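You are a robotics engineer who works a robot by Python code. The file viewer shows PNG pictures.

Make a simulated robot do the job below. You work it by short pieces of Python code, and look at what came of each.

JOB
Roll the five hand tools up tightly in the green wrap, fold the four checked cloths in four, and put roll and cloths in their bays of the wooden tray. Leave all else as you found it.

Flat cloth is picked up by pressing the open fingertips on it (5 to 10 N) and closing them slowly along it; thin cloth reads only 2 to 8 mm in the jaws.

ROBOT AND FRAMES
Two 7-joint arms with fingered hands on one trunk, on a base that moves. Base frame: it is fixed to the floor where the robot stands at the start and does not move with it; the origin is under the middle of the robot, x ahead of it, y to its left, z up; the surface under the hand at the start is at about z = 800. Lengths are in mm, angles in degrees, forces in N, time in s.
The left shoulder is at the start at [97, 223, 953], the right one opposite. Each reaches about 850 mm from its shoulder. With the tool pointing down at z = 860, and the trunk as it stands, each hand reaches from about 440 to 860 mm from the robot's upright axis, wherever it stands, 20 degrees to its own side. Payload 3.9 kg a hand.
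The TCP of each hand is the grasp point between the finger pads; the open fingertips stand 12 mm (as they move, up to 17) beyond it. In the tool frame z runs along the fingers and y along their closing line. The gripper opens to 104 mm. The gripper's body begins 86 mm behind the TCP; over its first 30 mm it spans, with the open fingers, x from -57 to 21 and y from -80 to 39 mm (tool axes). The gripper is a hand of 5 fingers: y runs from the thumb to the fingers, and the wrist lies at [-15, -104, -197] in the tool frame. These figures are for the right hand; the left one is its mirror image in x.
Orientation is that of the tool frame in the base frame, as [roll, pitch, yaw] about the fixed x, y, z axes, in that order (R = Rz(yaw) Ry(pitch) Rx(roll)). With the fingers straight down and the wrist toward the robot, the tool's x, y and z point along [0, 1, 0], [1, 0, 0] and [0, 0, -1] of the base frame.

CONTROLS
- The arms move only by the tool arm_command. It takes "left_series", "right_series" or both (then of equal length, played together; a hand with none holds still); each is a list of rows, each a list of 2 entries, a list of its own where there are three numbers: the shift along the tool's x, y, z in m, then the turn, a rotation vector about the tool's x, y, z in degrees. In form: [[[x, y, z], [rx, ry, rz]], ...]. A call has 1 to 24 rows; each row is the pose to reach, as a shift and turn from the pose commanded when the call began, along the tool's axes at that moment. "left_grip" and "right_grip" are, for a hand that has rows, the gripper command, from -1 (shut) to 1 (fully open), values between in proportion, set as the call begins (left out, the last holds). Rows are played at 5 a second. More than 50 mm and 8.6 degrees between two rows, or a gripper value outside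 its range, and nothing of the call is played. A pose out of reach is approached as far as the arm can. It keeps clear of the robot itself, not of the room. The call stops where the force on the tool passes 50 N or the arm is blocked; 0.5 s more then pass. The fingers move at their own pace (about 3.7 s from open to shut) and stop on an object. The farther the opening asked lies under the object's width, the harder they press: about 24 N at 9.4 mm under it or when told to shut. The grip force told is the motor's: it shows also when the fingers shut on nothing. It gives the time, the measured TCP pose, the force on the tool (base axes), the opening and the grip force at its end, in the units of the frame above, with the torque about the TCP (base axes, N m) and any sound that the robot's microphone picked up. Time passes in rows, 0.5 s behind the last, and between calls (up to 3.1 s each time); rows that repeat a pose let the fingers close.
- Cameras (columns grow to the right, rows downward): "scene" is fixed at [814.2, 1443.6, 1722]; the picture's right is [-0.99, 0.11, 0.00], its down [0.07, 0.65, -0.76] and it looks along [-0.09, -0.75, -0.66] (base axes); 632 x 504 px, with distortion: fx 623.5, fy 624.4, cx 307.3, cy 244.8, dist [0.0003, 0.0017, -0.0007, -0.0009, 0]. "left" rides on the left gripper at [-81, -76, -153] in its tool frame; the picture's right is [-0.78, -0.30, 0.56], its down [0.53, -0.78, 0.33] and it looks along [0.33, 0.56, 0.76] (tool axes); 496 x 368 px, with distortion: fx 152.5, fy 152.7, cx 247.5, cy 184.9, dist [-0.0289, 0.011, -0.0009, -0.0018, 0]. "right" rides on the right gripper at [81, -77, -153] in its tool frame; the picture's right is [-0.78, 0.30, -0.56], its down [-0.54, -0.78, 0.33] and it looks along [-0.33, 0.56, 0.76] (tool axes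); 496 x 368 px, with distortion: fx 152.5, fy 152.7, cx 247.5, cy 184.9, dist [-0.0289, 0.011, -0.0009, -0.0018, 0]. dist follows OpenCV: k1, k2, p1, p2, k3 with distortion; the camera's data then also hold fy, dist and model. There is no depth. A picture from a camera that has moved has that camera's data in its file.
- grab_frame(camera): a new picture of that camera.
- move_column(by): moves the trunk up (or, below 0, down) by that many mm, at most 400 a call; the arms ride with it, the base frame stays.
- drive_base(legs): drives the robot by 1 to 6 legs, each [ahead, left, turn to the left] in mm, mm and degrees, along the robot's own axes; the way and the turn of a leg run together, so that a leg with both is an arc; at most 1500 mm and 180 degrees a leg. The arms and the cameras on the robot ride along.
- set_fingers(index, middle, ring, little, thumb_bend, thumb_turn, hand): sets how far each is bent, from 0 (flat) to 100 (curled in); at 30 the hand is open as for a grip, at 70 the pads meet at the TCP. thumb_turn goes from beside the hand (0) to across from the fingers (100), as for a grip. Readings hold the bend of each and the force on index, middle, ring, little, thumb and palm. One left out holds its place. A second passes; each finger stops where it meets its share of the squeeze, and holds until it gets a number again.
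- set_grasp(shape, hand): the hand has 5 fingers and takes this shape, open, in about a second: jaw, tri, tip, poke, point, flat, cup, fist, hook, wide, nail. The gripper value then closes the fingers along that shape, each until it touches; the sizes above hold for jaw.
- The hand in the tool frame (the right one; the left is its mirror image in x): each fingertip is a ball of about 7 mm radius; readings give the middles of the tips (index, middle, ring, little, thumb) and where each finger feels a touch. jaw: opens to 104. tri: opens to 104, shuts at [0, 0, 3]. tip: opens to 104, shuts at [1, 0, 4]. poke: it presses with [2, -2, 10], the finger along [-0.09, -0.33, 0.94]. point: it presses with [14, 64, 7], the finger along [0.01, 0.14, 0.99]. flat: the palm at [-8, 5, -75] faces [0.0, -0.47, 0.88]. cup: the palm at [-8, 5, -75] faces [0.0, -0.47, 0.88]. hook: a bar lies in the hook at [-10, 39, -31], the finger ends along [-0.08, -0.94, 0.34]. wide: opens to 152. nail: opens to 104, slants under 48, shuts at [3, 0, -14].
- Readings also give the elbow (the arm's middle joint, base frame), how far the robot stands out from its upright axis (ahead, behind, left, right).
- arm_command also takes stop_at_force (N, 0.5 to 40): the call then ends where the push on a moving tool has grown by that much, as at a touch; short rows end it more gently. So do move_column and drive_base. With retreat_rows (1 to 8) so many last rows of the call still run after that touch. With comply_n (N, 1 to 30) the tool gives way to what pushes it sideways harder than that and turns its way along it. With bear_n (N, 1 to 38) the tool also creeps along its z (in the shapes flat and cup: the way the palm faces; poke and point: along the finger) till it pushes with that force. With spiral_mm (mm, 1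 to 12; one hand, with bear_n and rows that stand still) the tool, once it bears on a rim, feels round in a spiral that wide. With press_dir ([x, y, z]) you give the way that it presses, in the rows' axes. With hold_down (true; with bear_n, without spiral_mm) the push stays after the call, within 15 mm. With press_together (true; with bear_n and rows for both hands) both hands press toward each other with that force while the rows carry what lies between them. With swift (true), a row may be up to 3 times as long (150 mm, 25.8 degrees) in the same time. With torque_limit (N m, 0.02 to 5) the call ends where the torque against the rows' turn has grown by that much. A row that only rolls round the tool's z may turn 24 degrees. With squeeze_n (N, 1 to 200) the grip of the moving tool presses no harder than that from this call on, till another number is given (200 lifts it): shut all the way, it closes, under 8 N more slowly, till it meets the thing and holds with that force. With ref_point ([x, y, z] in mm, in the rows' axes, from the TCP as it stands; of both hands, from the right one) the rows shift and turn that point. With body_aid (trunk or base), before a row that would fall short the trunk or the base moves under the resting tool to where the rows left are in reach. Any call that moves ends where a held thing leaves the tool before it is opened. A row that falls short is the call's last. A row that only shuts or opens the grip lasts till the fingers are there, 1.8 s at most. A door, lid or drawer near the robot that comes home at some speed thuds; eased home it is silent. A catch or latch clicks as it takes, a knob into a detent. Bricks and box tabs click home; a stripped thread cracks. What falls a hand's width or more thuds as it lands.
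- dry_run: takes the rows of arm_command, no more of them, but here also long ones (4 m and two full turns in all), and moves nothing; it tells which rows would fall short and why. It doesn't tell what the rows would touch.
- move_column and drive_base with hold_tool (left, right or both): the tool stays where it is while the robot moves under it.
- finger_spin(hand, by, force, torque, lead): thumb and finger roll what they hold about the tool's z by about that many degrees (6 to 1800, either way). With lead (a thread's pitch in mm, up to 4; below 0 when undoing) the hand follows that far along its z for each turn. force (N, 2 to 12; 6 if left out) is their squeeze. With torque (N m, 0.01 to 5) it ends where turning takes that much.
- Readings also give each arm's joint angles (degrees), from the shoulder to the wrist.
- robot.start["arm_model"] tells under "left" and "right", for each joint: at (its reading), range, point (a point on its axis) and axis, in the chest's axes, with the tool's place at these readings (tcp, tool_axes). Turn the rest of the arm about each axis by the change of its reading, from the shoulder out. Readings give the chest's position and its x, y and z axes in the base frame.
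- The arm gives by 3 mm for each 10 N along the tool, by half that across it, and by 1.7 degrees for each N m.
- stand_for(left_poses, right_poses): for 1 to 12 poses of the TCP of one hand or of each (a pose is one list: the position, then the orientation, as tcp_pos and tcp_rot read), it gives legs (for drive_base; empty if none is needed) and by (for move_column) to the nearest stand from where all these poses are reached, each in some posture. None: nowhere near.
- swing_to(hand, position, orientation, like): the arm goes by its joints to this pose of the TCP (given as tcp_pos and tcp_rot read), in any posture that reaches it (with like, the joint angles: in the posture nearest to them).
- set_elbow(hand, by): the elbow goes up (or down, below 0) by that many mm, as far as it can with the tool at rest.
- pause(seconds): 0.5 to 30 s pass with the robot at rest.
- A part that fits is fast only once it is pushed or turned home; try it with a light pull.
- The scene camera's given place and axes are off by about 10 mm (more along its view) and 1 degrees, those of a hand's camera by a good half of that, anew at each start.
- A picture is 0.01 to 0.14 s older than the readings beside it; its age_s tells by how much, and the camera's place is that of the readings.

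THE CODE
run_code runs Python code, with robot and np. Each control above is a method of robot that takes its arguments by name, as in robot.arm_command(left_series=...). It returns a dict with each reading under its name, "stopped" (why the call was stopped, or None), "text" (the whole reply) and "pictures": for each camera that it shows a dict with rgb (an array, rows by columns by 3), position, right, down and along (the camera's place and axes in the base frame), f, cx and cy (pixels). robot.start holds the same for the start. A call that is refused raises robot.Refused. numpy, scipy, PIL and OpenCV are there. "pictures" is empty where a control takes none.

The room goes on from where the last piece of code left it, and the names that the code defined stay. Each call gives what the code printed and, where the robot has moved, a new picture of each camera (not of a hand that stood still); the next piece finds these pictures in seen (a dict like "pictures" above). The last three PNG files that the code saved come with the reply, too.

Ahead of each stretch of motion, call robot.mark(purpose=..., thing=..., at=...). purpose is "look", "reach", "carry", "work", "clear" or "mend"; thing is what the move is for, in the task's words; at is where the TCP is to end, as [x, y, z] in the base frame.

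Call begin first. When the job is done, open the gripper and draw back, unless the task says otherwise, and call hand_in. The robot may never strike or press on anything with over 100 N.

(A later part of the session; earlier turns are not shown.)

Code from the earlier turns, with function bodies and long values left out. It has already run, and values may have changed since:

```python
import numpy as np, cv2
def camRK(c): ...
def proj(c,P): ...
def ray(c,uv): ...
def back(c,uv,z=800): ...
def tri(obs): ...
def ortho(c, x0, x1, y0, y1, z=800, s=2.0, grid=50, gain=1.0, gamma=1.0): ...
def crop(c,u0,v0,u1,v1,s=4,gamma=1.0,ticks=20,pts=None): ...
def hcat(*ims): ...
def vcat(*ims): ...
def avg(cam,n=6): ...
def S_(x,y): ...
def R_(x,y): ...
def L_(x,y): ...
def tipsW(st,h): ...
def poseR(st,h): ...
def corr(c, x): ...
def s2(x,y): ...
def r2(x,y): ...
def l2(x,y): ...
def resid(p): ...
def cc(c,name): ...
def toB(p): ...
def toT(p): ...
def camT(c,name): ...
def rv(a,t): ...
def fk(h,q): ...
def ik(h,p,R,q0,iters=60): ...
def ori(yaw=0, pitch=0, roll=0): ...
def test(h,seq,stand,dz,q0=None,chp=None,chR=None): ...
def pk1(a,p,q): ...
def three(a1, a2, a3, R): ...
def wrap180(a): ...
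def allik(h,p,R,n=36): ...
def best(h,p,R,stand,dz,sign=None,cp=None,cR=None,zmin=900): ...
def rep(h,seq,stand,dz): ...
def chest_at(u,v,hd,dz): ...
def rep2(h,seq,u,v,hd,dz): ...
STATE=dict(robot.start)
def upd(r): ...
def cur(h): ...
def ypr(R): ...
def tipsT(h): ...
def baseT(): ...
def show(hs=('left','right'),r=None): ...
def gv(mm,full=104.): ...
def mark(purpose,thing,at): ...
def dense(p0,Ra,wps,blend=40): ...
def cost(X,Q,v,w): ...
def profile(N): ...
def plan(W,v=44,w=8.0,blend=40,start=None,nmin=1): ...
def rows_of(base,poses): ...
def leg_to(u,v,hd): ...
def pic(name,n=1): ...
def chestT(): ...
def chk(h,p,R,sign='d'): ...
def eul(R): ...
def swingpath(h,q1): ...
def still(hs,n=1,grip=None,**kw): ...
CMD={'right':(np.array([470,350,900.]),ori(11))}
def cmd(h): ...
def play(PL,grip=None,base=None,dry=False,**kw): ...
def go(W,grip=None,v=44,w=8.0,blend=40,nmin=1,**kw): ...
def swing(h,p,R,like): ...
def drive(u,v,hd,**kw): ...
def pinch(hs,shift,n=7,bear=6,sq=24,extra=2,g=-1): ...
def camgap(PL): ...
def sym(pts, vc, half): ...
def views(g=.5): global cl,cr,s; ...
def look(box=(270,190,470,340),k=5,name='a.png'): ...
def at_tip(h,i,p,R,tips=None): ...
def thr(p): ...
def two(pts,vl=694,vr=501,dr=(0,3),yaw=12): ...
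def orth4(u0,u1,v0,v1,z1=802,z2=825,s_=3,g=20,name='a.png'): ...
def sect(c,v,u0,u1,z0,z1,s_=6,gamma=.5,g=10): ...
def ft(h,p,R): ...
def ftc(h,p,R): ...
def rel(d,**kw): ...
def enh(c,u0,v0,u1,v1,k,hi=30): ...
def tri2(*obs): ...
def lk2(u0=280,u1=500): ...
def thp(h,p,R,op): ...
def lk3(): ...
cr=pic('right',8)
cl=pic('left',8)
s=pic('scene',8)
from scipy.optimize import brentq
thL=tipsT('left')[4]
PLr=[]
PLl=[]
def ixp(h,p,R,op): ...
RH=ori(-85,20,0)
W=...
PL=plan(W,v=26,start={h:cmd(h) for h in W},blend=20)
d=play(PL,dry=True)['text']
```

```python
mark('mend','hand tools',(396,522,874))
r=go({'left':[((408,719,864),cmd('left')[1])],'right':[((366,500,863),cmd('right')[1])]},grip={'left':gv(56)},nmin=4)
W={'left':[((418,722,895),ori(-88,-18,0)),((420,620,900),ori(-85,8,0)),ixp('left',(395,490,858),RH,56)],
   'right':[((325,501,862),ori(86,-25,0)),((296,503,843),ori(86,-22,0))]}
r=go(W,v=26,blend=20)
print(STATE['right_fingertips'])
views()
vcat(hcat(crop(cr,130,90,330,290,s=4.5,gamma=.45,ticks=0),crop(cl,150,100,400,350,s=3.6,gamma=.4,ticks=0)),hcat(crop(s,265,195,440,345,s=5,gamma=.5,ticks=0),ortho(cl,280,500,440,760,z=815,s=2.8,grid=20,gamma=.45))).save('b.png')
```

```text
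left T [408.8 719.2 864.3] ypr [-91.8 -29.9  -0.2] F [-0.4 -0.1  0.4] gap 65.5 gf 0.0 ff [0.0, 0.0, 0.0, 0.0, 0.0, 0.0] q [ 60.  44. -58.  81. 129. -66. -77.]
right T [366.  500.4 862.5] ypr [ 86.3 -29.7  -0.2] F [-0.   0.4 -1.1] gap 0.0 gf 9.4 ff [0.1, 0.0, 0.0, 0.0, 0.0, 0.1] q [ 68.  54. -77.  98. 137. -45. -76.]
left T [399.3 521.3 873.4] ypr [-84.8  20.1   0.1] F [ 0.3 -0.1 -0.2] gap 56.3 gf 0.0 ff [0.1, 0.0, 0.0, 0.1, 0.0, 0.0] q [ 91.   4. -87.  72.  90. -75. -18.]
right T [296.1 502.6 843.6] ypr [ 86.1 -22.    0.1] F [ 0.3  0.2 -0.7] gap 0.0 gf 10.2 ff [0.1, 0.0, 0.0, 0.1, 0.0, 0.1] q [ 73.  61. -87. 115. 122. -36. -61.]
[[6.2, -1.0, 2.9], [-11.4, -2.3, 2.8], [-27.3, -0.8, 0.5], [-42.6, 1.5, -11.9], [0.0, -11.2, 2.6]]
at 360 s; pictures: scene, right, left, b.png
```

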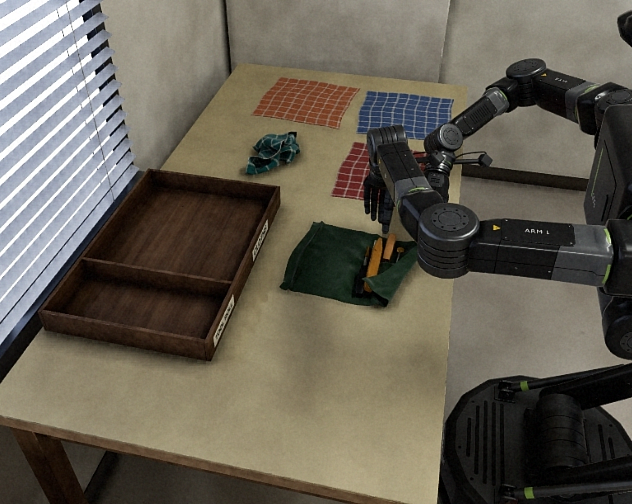

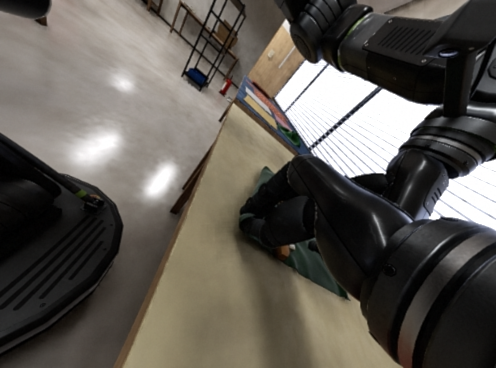

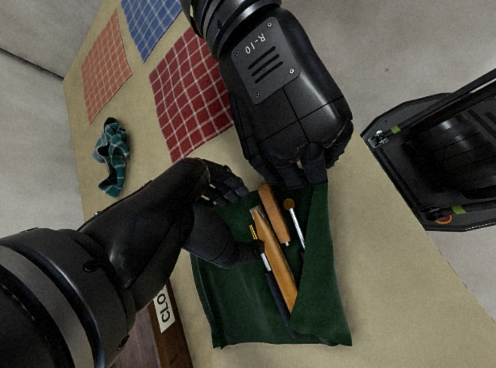

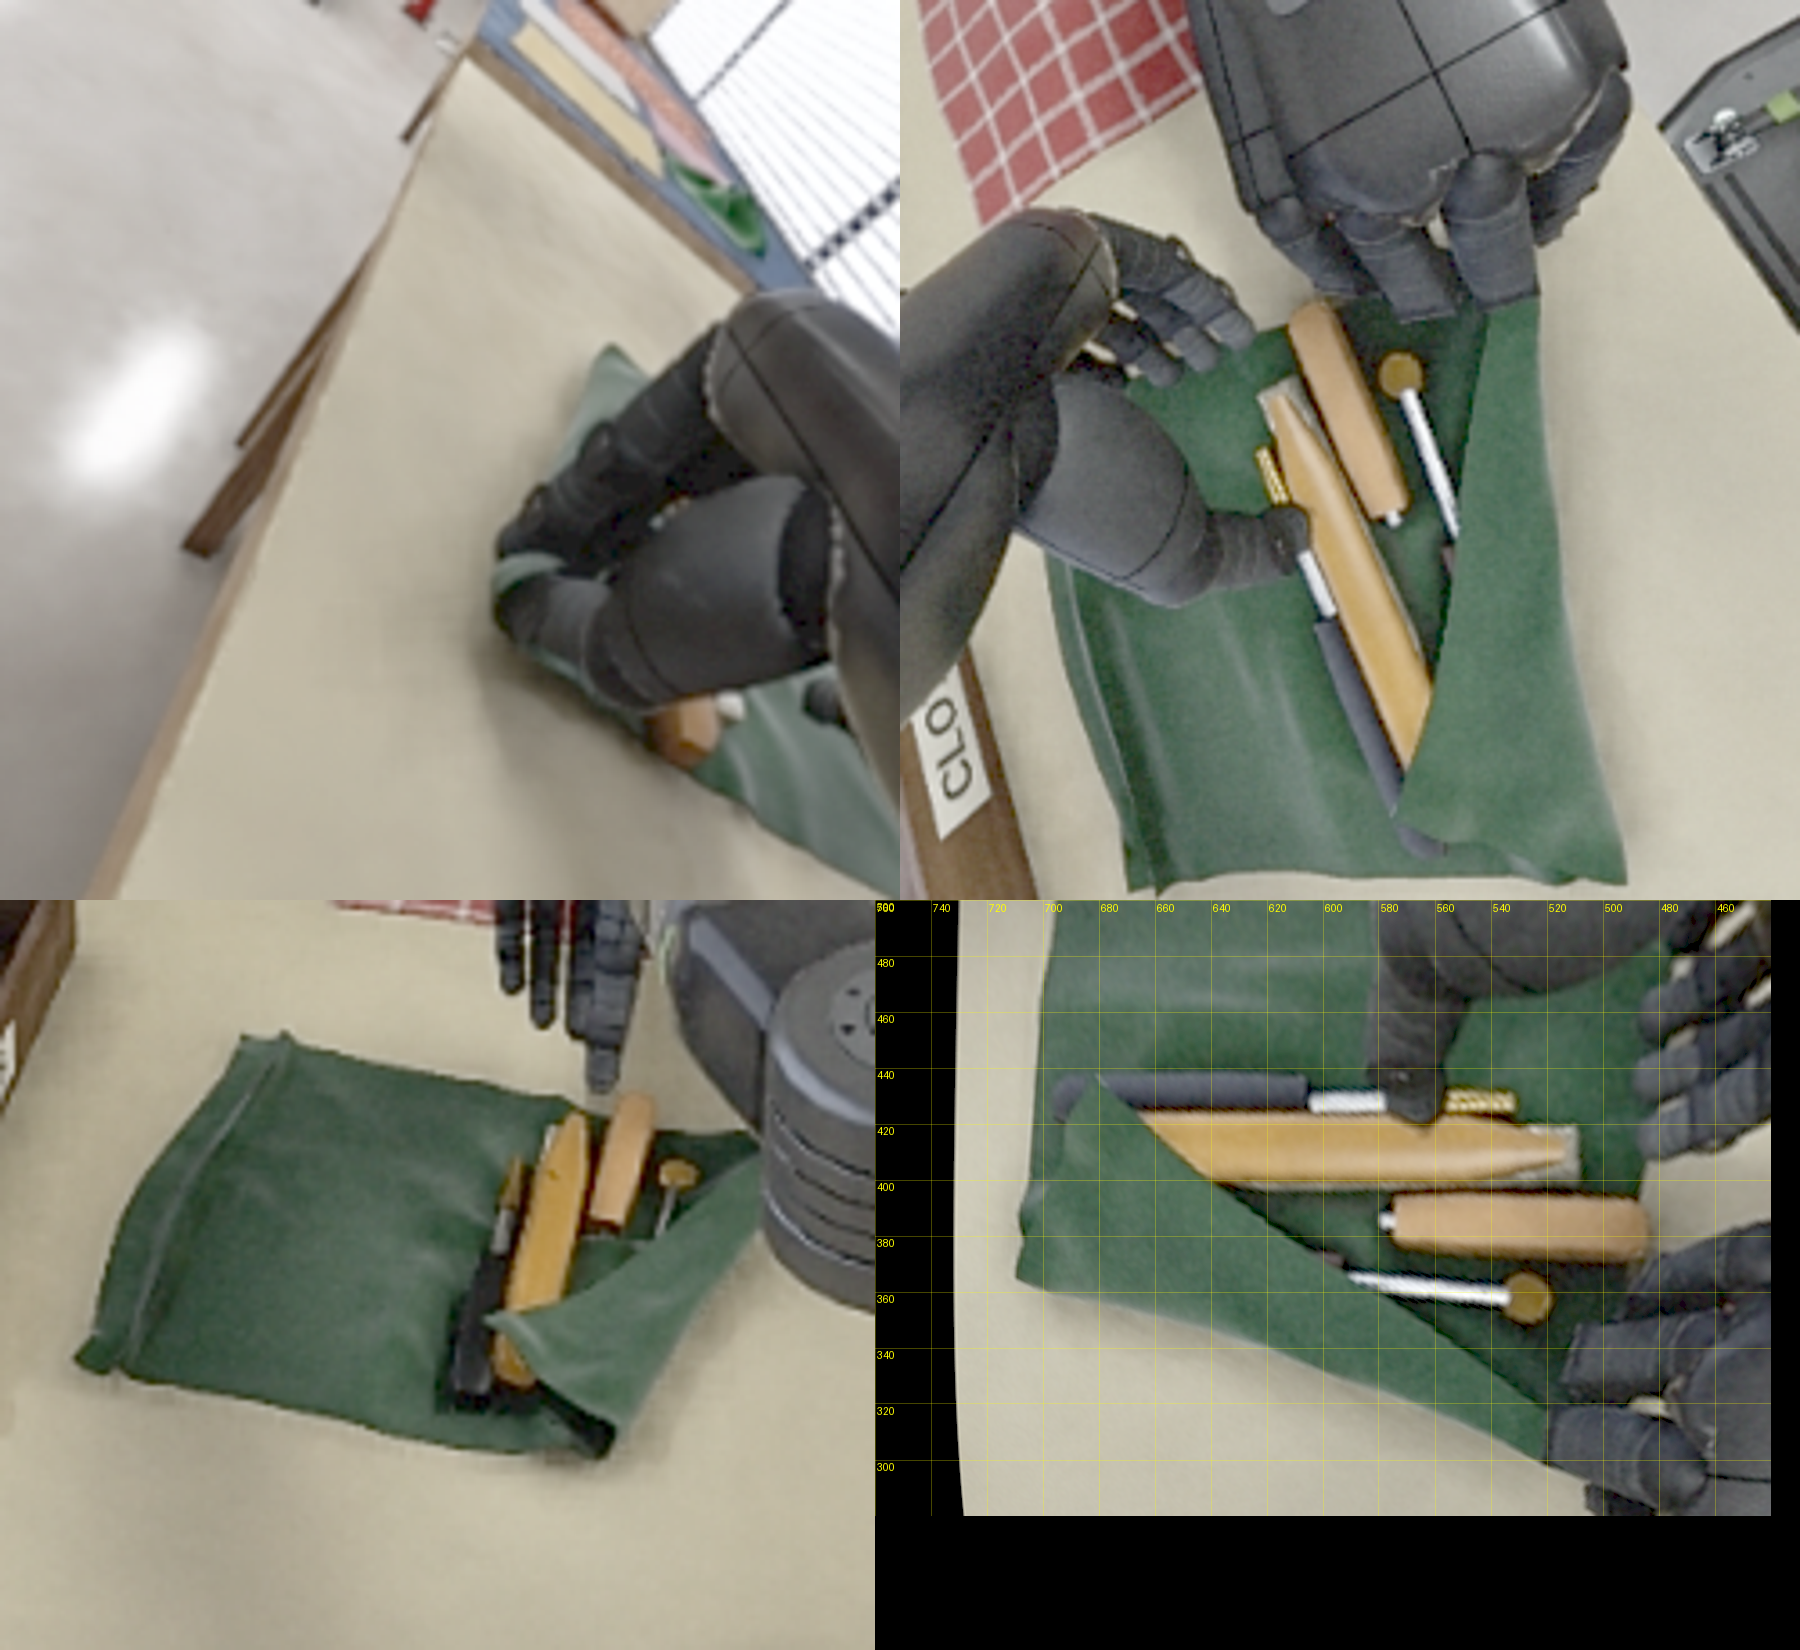

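```python
cl=pic('left',10); s=pic('scene',10)
vcat(hcat(enh(crop(cl,240,175,330,330,s=6.5,gamma=.35,ticks=10)) if False else crop(cl,240,175,330,330,s=6.5,gamma=.3,ticks=10),crop(s,350,228,420,312,s=12,gamma=.35,ticks=10)),
     ortho(cl,340,450,470,720,z=806,s=6,grid=20,gamma=.33)).save('a.png')
```

```text
at 360 s; pictures: a.png
```

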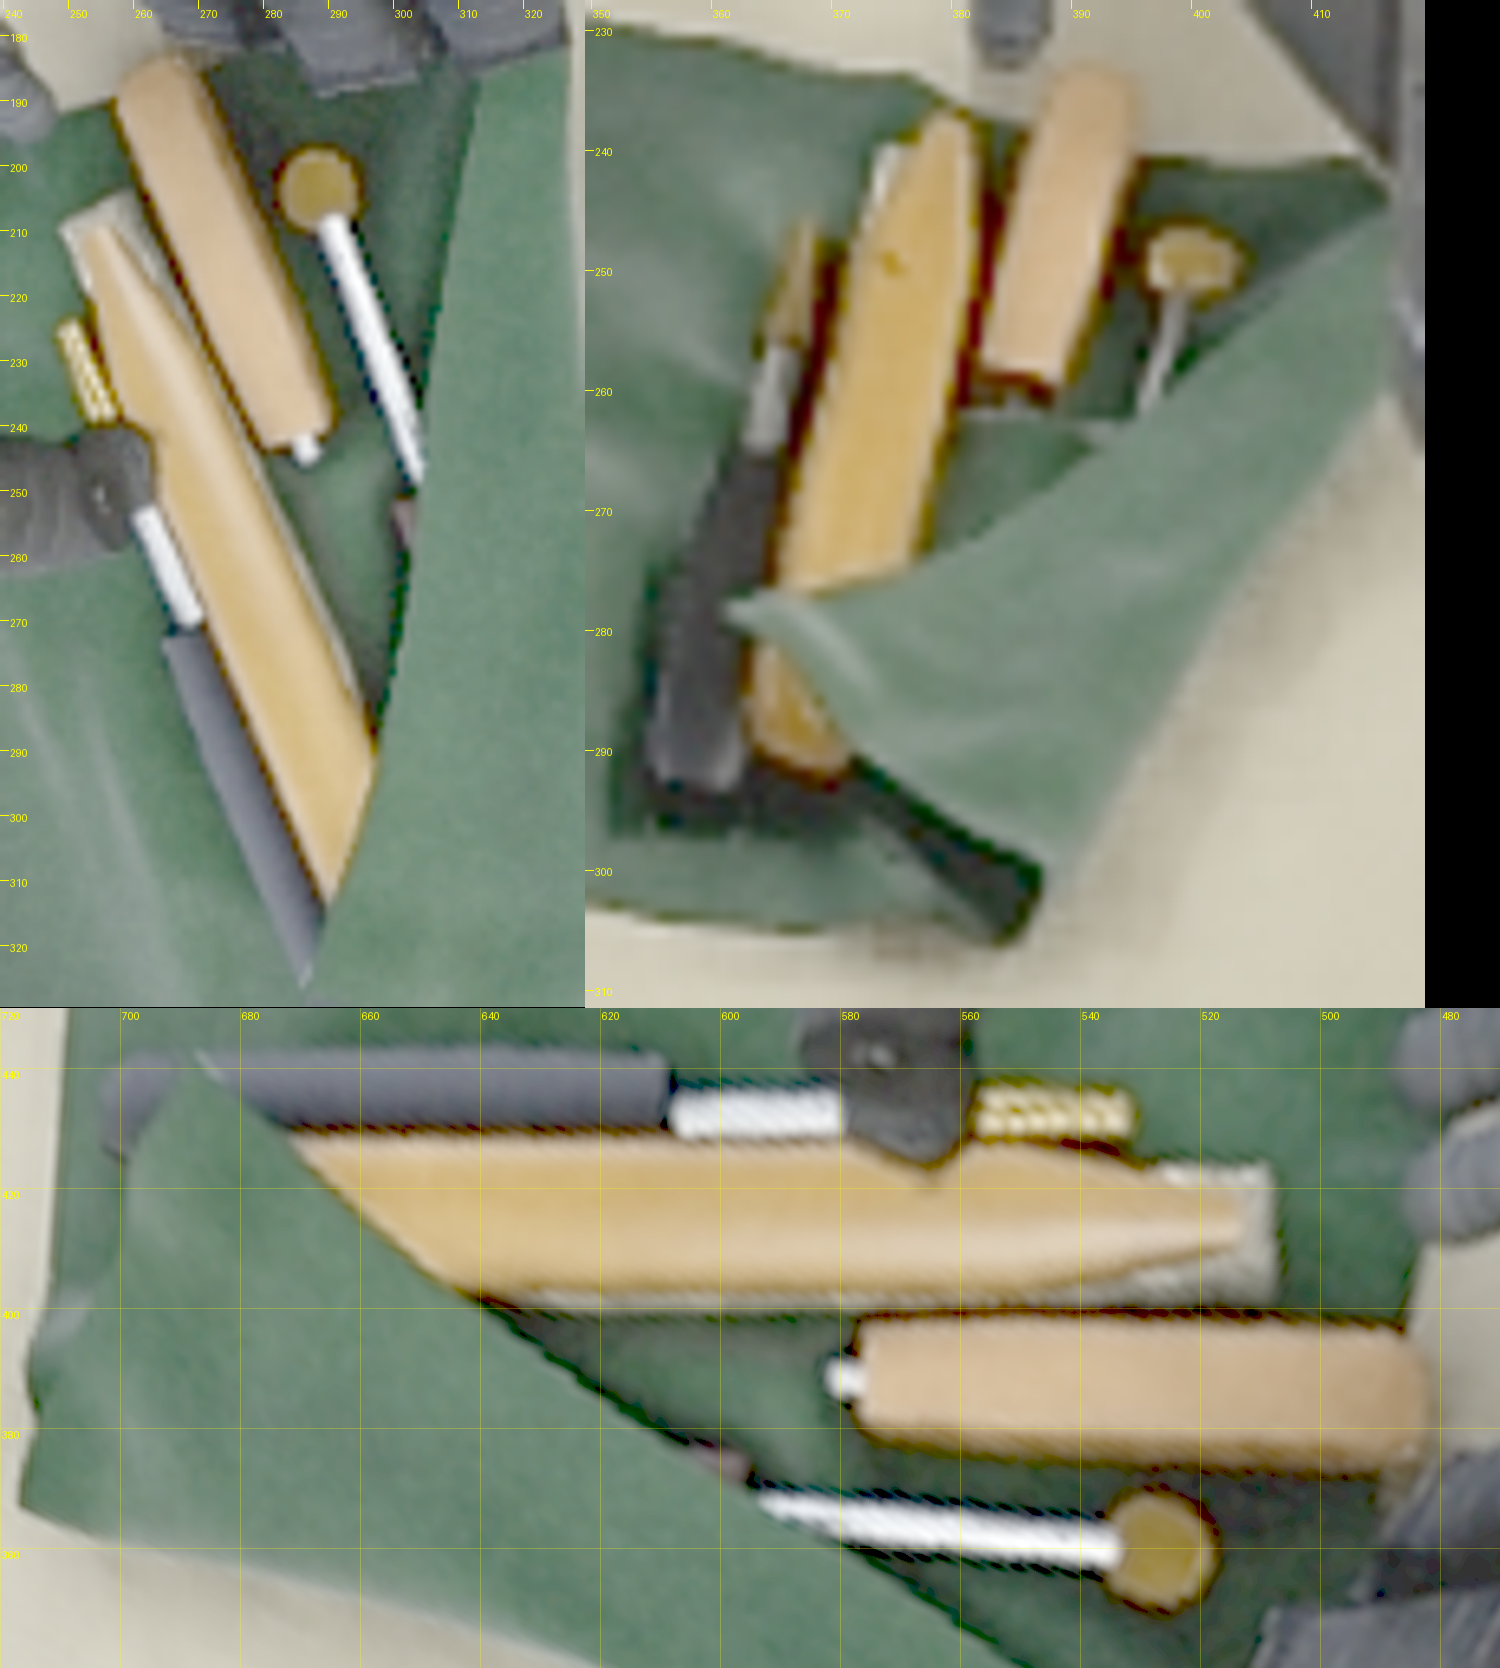

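```python
mark('mend','green wrap',(385,640,900))
W={'left':[((405,570,905),ori(-65,10,0)),((388,645,905),ori(-35,0,0))],
   'right':[((305,503,860),ori(86,-24,0)),((335,503,885),ori(86,-28,0))]}
PL=plan(W,v=26,start={h:cmd(h) for h in W},blend=20); print(camgap(PL),len(PL['left']))
for a,b in zip(PL['left'],PL['right']): print(a[0].round(),b[0].round())
r=play(PL,grip={'left':gv(46)})
print(STATE['right_fingertips'])
views()
vcat(hcat(crop(cr,150,110,330,290,s=5,gamma=.45,ticks=10),crop(cl,200,120,400,320,s=4.5,gamma=.4,ticks=10)),hcat(crop(s,330,195,440,325,s=7,gamma=.5,ticks=10),ortho(cl,280,500,440,760,z=850,s=2.8,grid=20,gamma=.45))).save('b.png')
```

```text
214.14155263982056 9
[399. 530. 879.] [298. 503. 847.]
[402. 546. 889.] [302. 503. 853.]
[403. 561. 898.] [306. 503. 859.]
[403. 577. 904.] [312. 503. 865.]
[400. 594. 905.] [317. 503. 870.]
[396. 610. 905.] [323. 503. 875.]
[392. 627. 905.] [329. 503. 880.]
[389. 639. 905.] [333. 503. 883.]
[388. 645. 905.] [335. 503. 885.]
left T [388.3 645.3 904.5] ypr [-34.8  -0.1   0.1] F [0.5 0.1 0.2] gap 46.5 gf 0.0 ff [0.0, 0.0, 0.0, 0.0, 0.0, 0.0] q [ 91.  38. -87. 114.  61. -65.  47.]
right T [334.9 503.6 885.1] ypr [ 86.3 -27.8   0.2] F [-0.3  0.3 -1. ] gap 0.0 gf 10.2 ff [0.0, 0.1, 0.1, 0.0, 0.1, 0.0] q [ 72.  59. -79. 108. 133. -42. -67.]
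[[6.2, -1.0, 2.9], [-11.4, -2.3, 2.8], [-27.3, -0.8, 0.5], [-42.6, 1.5, -11.9], [0.0, -11.2, 2.6]]
at 362 s; pictures: scene, right, left, b.png
```

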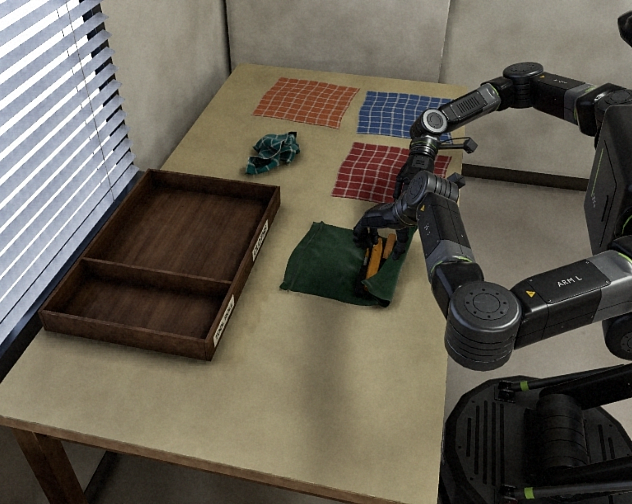

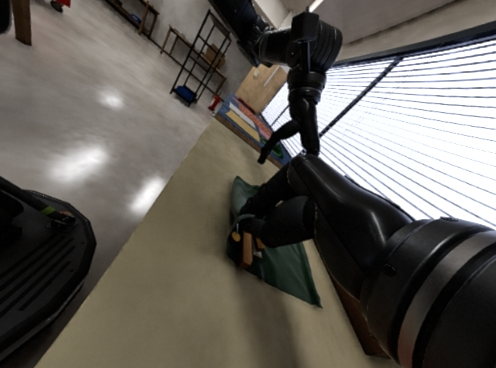

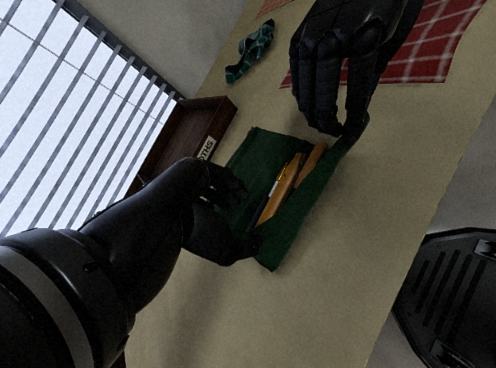

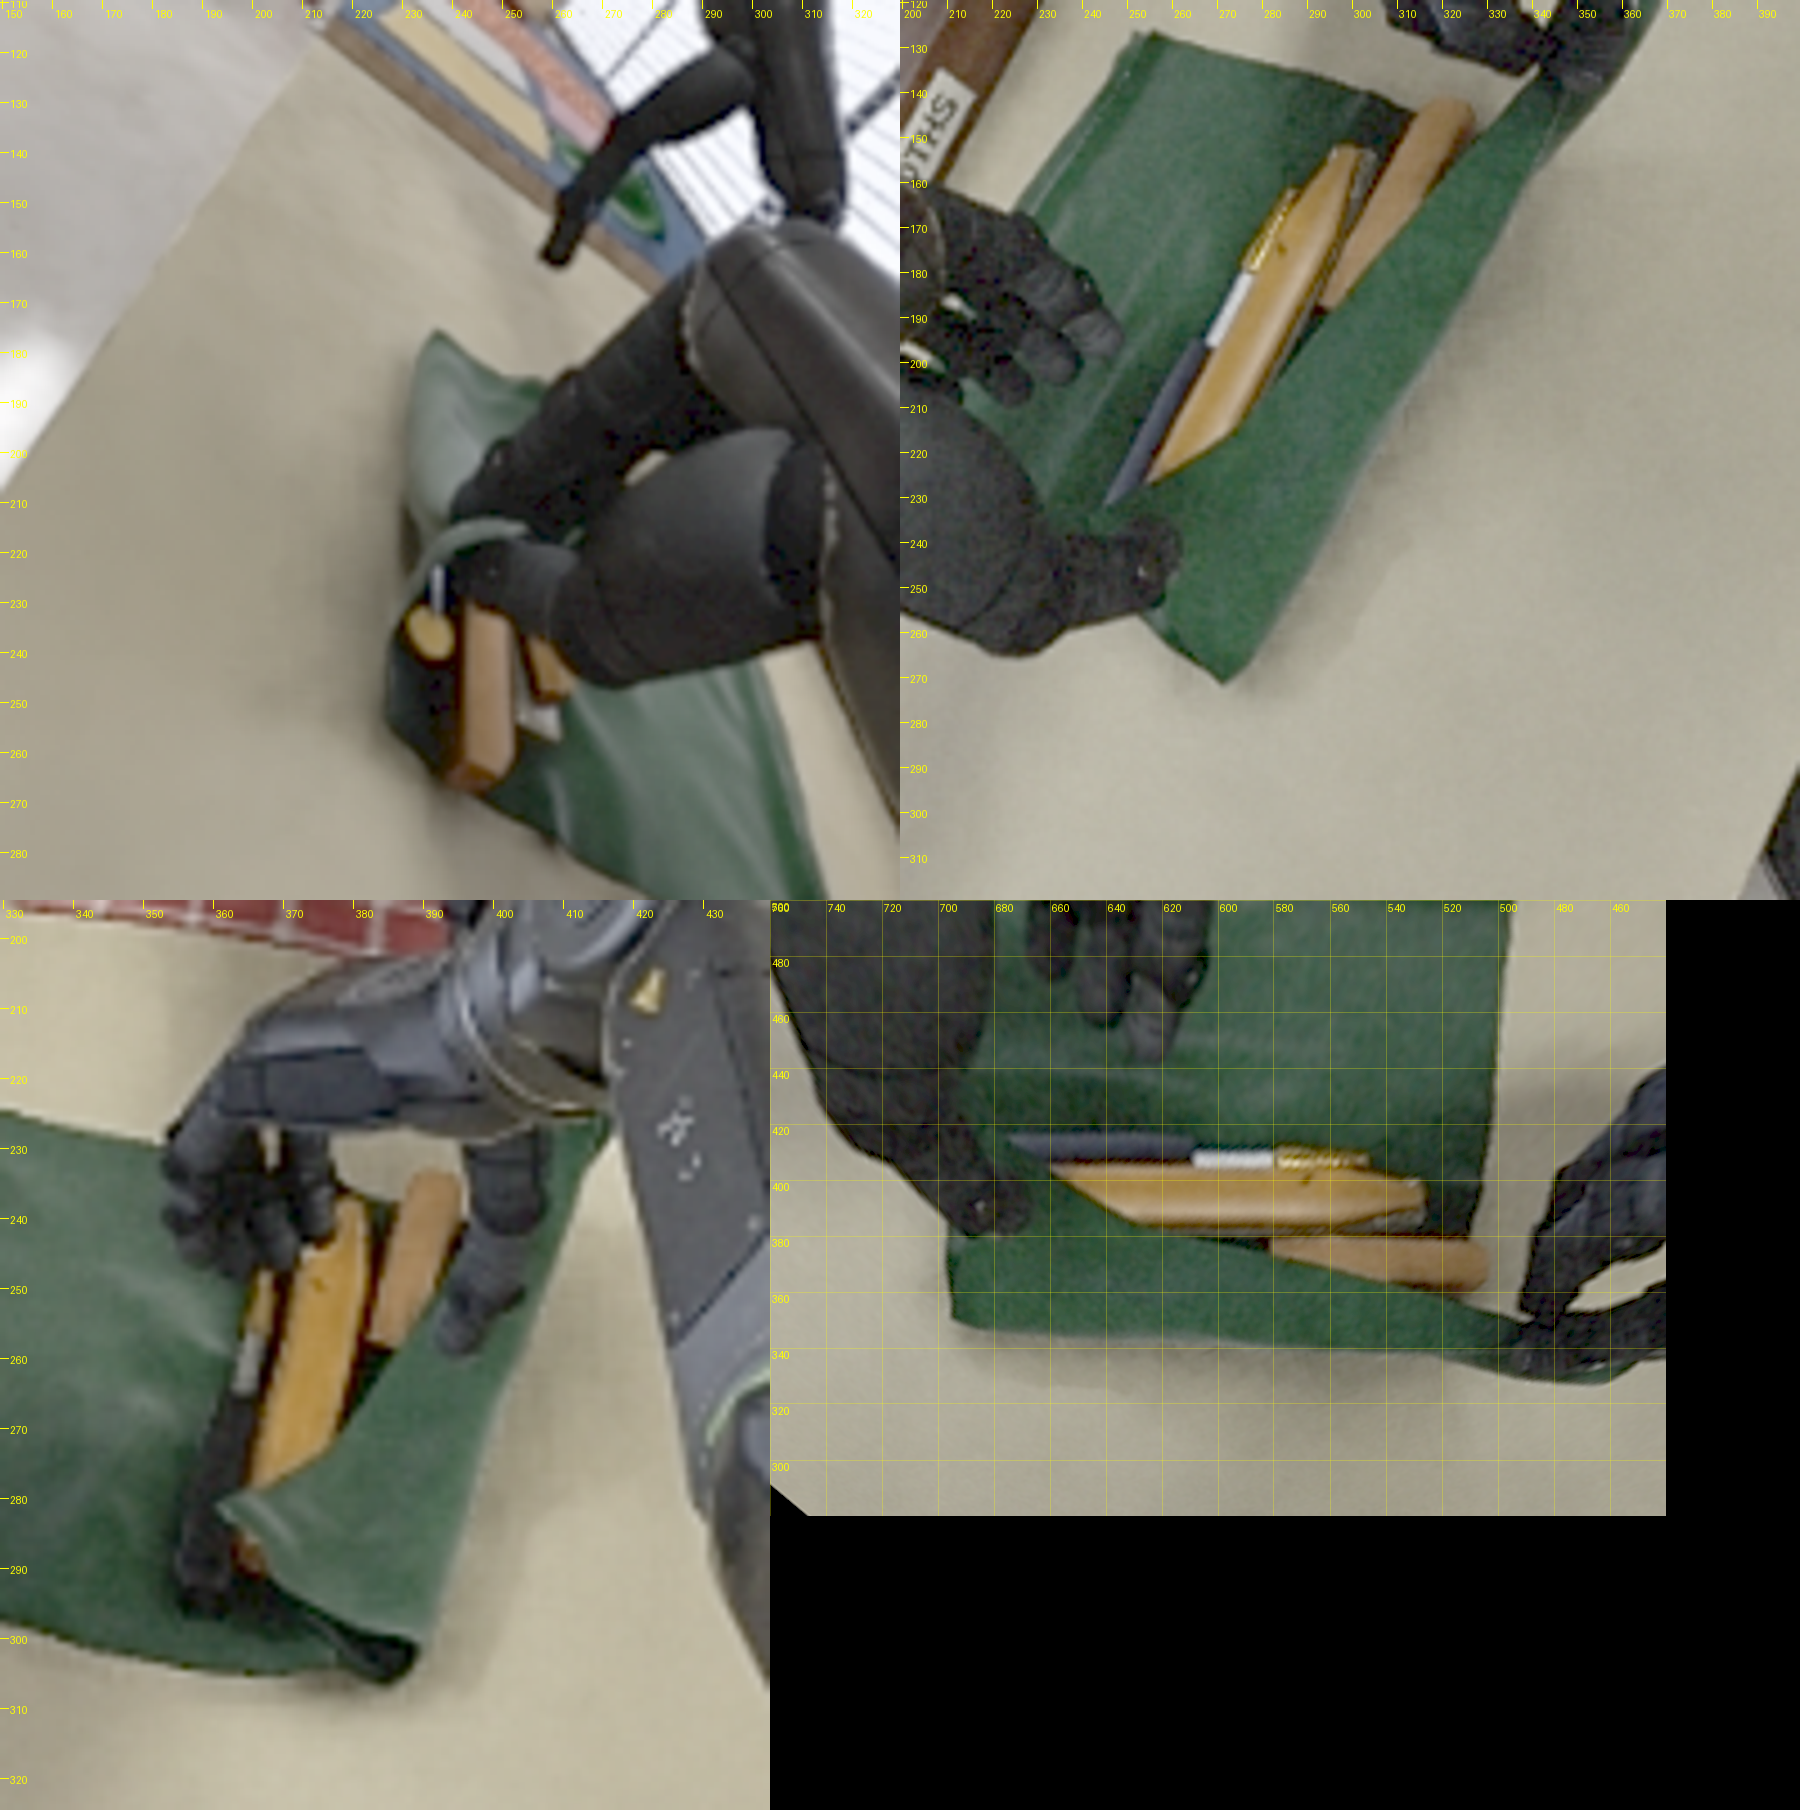

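```python
def curve3(c1,pts,c2,poly,zs=np.arange(805,900,0.5)):
    poly=np.array(poly,float); out=[]
    for p in pts:
        best_=None
        for z in zs:
            X=back(c1,p,z)[0]; q=proj(c2,X)[0]
            d=min(np.linalg.norm(q-(a+np.clip(np.dot(q-a,b-a)/np.dot(b-a,b-a),0,1)*(b-a))) for a,b in zip(poly[:-1],poly[1:]))
            if best_ is None or d<best_[0]: best_=(d,X)
        out.append(best_[1]); print(p,best_[1].round(1),round(best_[0],2))
    return np.array(out)
E=curve3(cl,[(246,231),(256,226.5),(274,216),(283,202),(295,188),(305,175),(316,162)],s,[(361,280.5),(365,279),(377,273),(381,266),(386,259),(393,248),(396,242),(410,224)])
```

```text
(246, 231) [421.7 676.1 838.5] 0.06
(256, 226.5) [380.1 651.1 887.5] 0.01
(274, 216) [398.2 632.4 821. ] 0.57
(283, 202) [384.5 606.3 843.5] 0.0
(295, 188) [377.7 580.  843.5] 0.0
(305, 175) [371.9 557.4 846. ] 0.0
(316, 162) [364.  536.3 851. ] 0.01
at 362 s; pictures: none, as the robot has not moved
```

```python
mark('mend','green wrap',(376,606,841))
Rl=ori(-22,4,0)
r=go({'left':[((380,608,880),Rl),((378,606,841),Rl)]},v=20,blend=15)
print(tipsT('left'))
views(); a=crop(cl,200,120,400,320,s=4,gamma=.4,ticks=0); b=crop(s,330,195,440,325,s=6,gamma=.5,ticks=0)
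hcat(a,b).save('b.png')
```

```text
left T [378.3 605.4 840.8] ypr [-22.1   4.    0.1] F [ 0.1 -0.1  0. ] gap 46.5 gf 0.0 ff [0.0, 0.1, 0.0, 0.1, 0.0, 0.0] q [ 86.  27. -92. 110.  50. -72.  67.]
[[403.9 588.9 834.9]
 [409.4 604.9 834.6]
 [417.9 619.8 838.2]
 [426.8 633.5 850.3]
 [349.7 617.  840.4]]
at 364 s; pictures: scene, left, b.png
```

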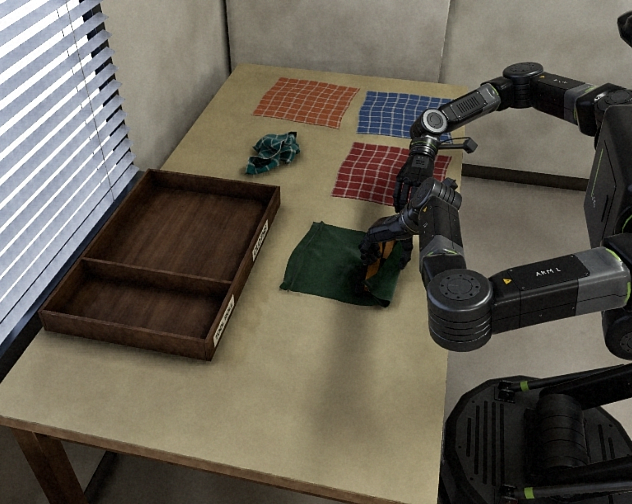

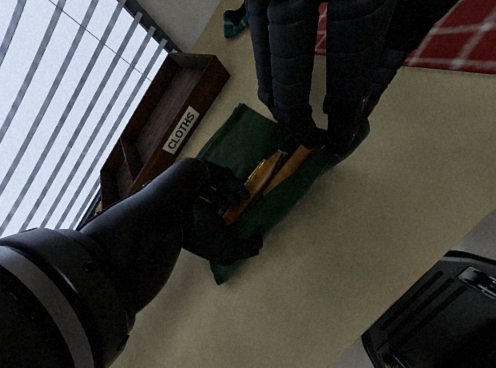

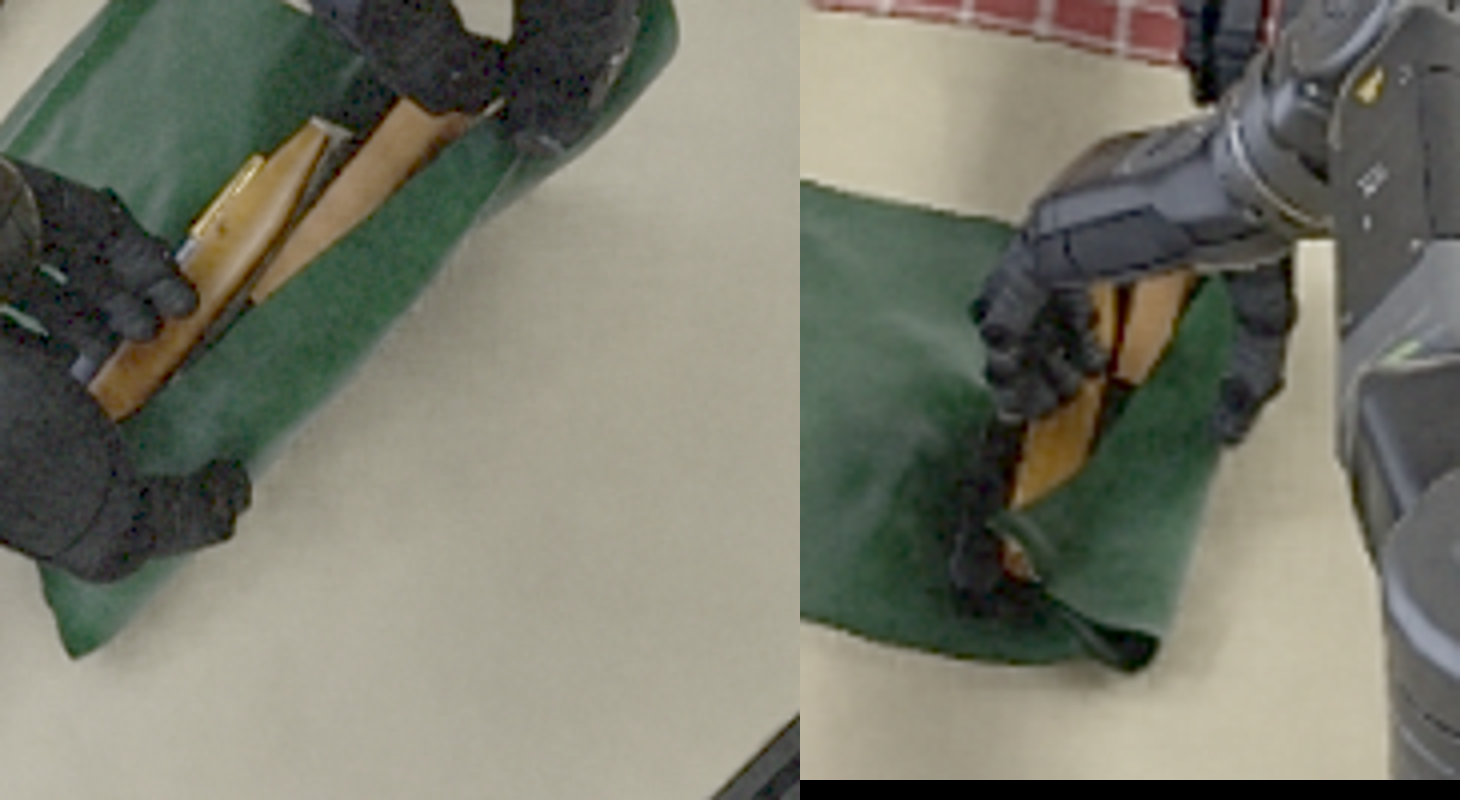

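```python
cl=pic('left',8); s=pic('scene',8)
hcat(crop(cl,215,150,320,250,s=9,gamma=.3,ticks=10),crop(s,355,235,410,295,s=15,gamma=.4,ticks=5)).save('b.png')
for z in (825,835,845,855):
    print(z,[back(cl,p,z)[0][:2].round() for p in [(278,183),(262,196),(250,207),(240,218),(231,225)]])
    print(z,[back(s,p,z)[0][:2].round() for p in [(395,245),(385.8,259.2),(378.3,271.7),(366.7,280)]])
```

```text
825 [array([381., 551.]), array([388., 576.]), array([392., 598.]), array([394., 618.]), array([398., 635.])]
825 [array([372., 534.]), array([386., 587.]), array([397., 631.]), array([417., 662.])]
835 [array([376., 551.]), array([382., 575.]), array([386., 595.]), array([388., 615.]), array([392., 630.])]
835 [array([372., 546.]), array([386., 598.]), array([396., 642.]), array([416., 673.])]
845 [array([370., 551.]), array([376., 574.]), array([380., 593.]), array([382., 611.]), array([386., 625.])]
845 [array([371., 558.]), array([385., 610.]), array([395., 653.]), array([415., 684.])]
855 [array([365., 551.]), array([371., 572.]), array([374., 590.]), array([376., 607.]), array([379., 621.])]
855 [array([371., 570.]), array([384., 621.]), array([394., 664.]), array([414., 694.])]
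at 364 s; pictures: b.png
```

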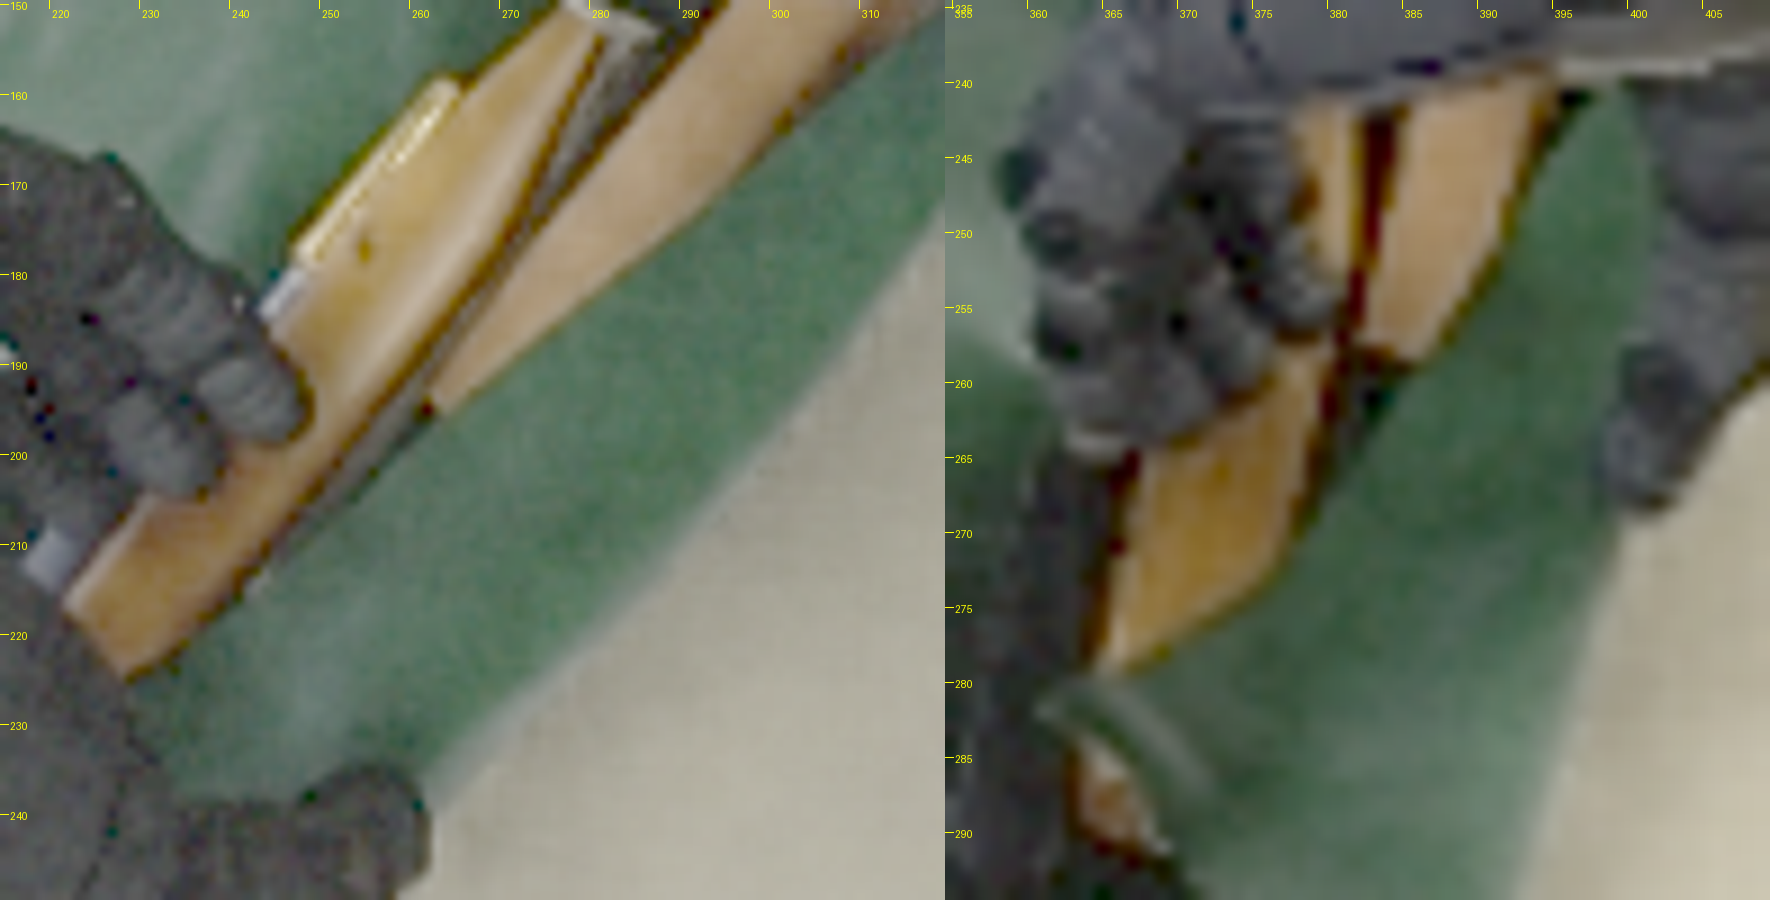

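```python
def mdp(h,p,R,op):
    tip=np.array([-11.6 if h=='right' else 11.6,(op/2+7.7),4.2])
    return (np.array(p,float)-R@tip,R)
R1=ori(-16,16,0); R2=ori(-14,30,0)
W={'left':[mdp('left',(398,603,833),R1,46),mdp('left',(392,602,827.5),ori(-14,24,0),46),mdp('left',(381,602,827.5),R2,46)],'right':[((333,500,893),cmd('right')[1])]}
r=go(W,v=8,w=6,blend=5,stop_at_force=4)
print(tipsT('left'))
if not r['stopped']:
    m=tipsT('left')[1]
    PLl=[mdp('left',m+np.array([0,0,0.25*i]),R2,max(46-5.6*i,-4)) for i in range(1,12)]
    CMD.pop('left',None)
    r=play({'left':PLl},grip={'left':-1},squeeze_n=18)
    print(STATE['left_fingertips'])
views(); hcat(crop(cl,200,120,400,320,s=4,gamma=.35,ticks=0),crop(s,330,195,440,325,s=6,gamma=.5,ticks=0)).save('b.png')
```

```text
left T [354.5 596.5 846.7] ypr [-13.7  30.    0.3] F [ 0.1  0.3 -0.1] gap 46.5 gf 0.1 ff [0.0, 0.1, 0.1, 0.0, 0.1, 0.0] q [ 88.  16. -88.  91.  76. -87.  61.]
right T [333.6 500.5 893.2] ypr [ 86.2 -27.8   0.2] F [-0.1  0.2 -1.4] gap 0.0 gf 10.1 ff [0.0, 0.0, 0.1, 0.1, 0.0, 0.0] q [ 73.  59. -78. 108. 133. -42. -66.]
[[376.7 585.2 828.3]
 [379.8 601.8 828.5]
 [387.5 617.4 830.7]
 [399.1 631.  840.4]
 [327.3 603.  859.8]]
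left T [375.1 591.1 836.7] ypr [-13.9  29.9  -0.1] F [ 0.   0.2 -0.1] gap 0.0 gf 18.0 ff [0.0, 0.1, 0.0, 0.1, 0.0, 0.1] q [ 87.  14. -88.  86.  76. -86.  57.]
[[-5.1, 2.3, 3.1], [11.7, 1.7, 3.8], [28.4, 0.0, 1.2], [43.1, 2.1, -11.6], [0.9, -9.4, 3.5]]
at 369 s; pictures: scene, right, left, b.png
```

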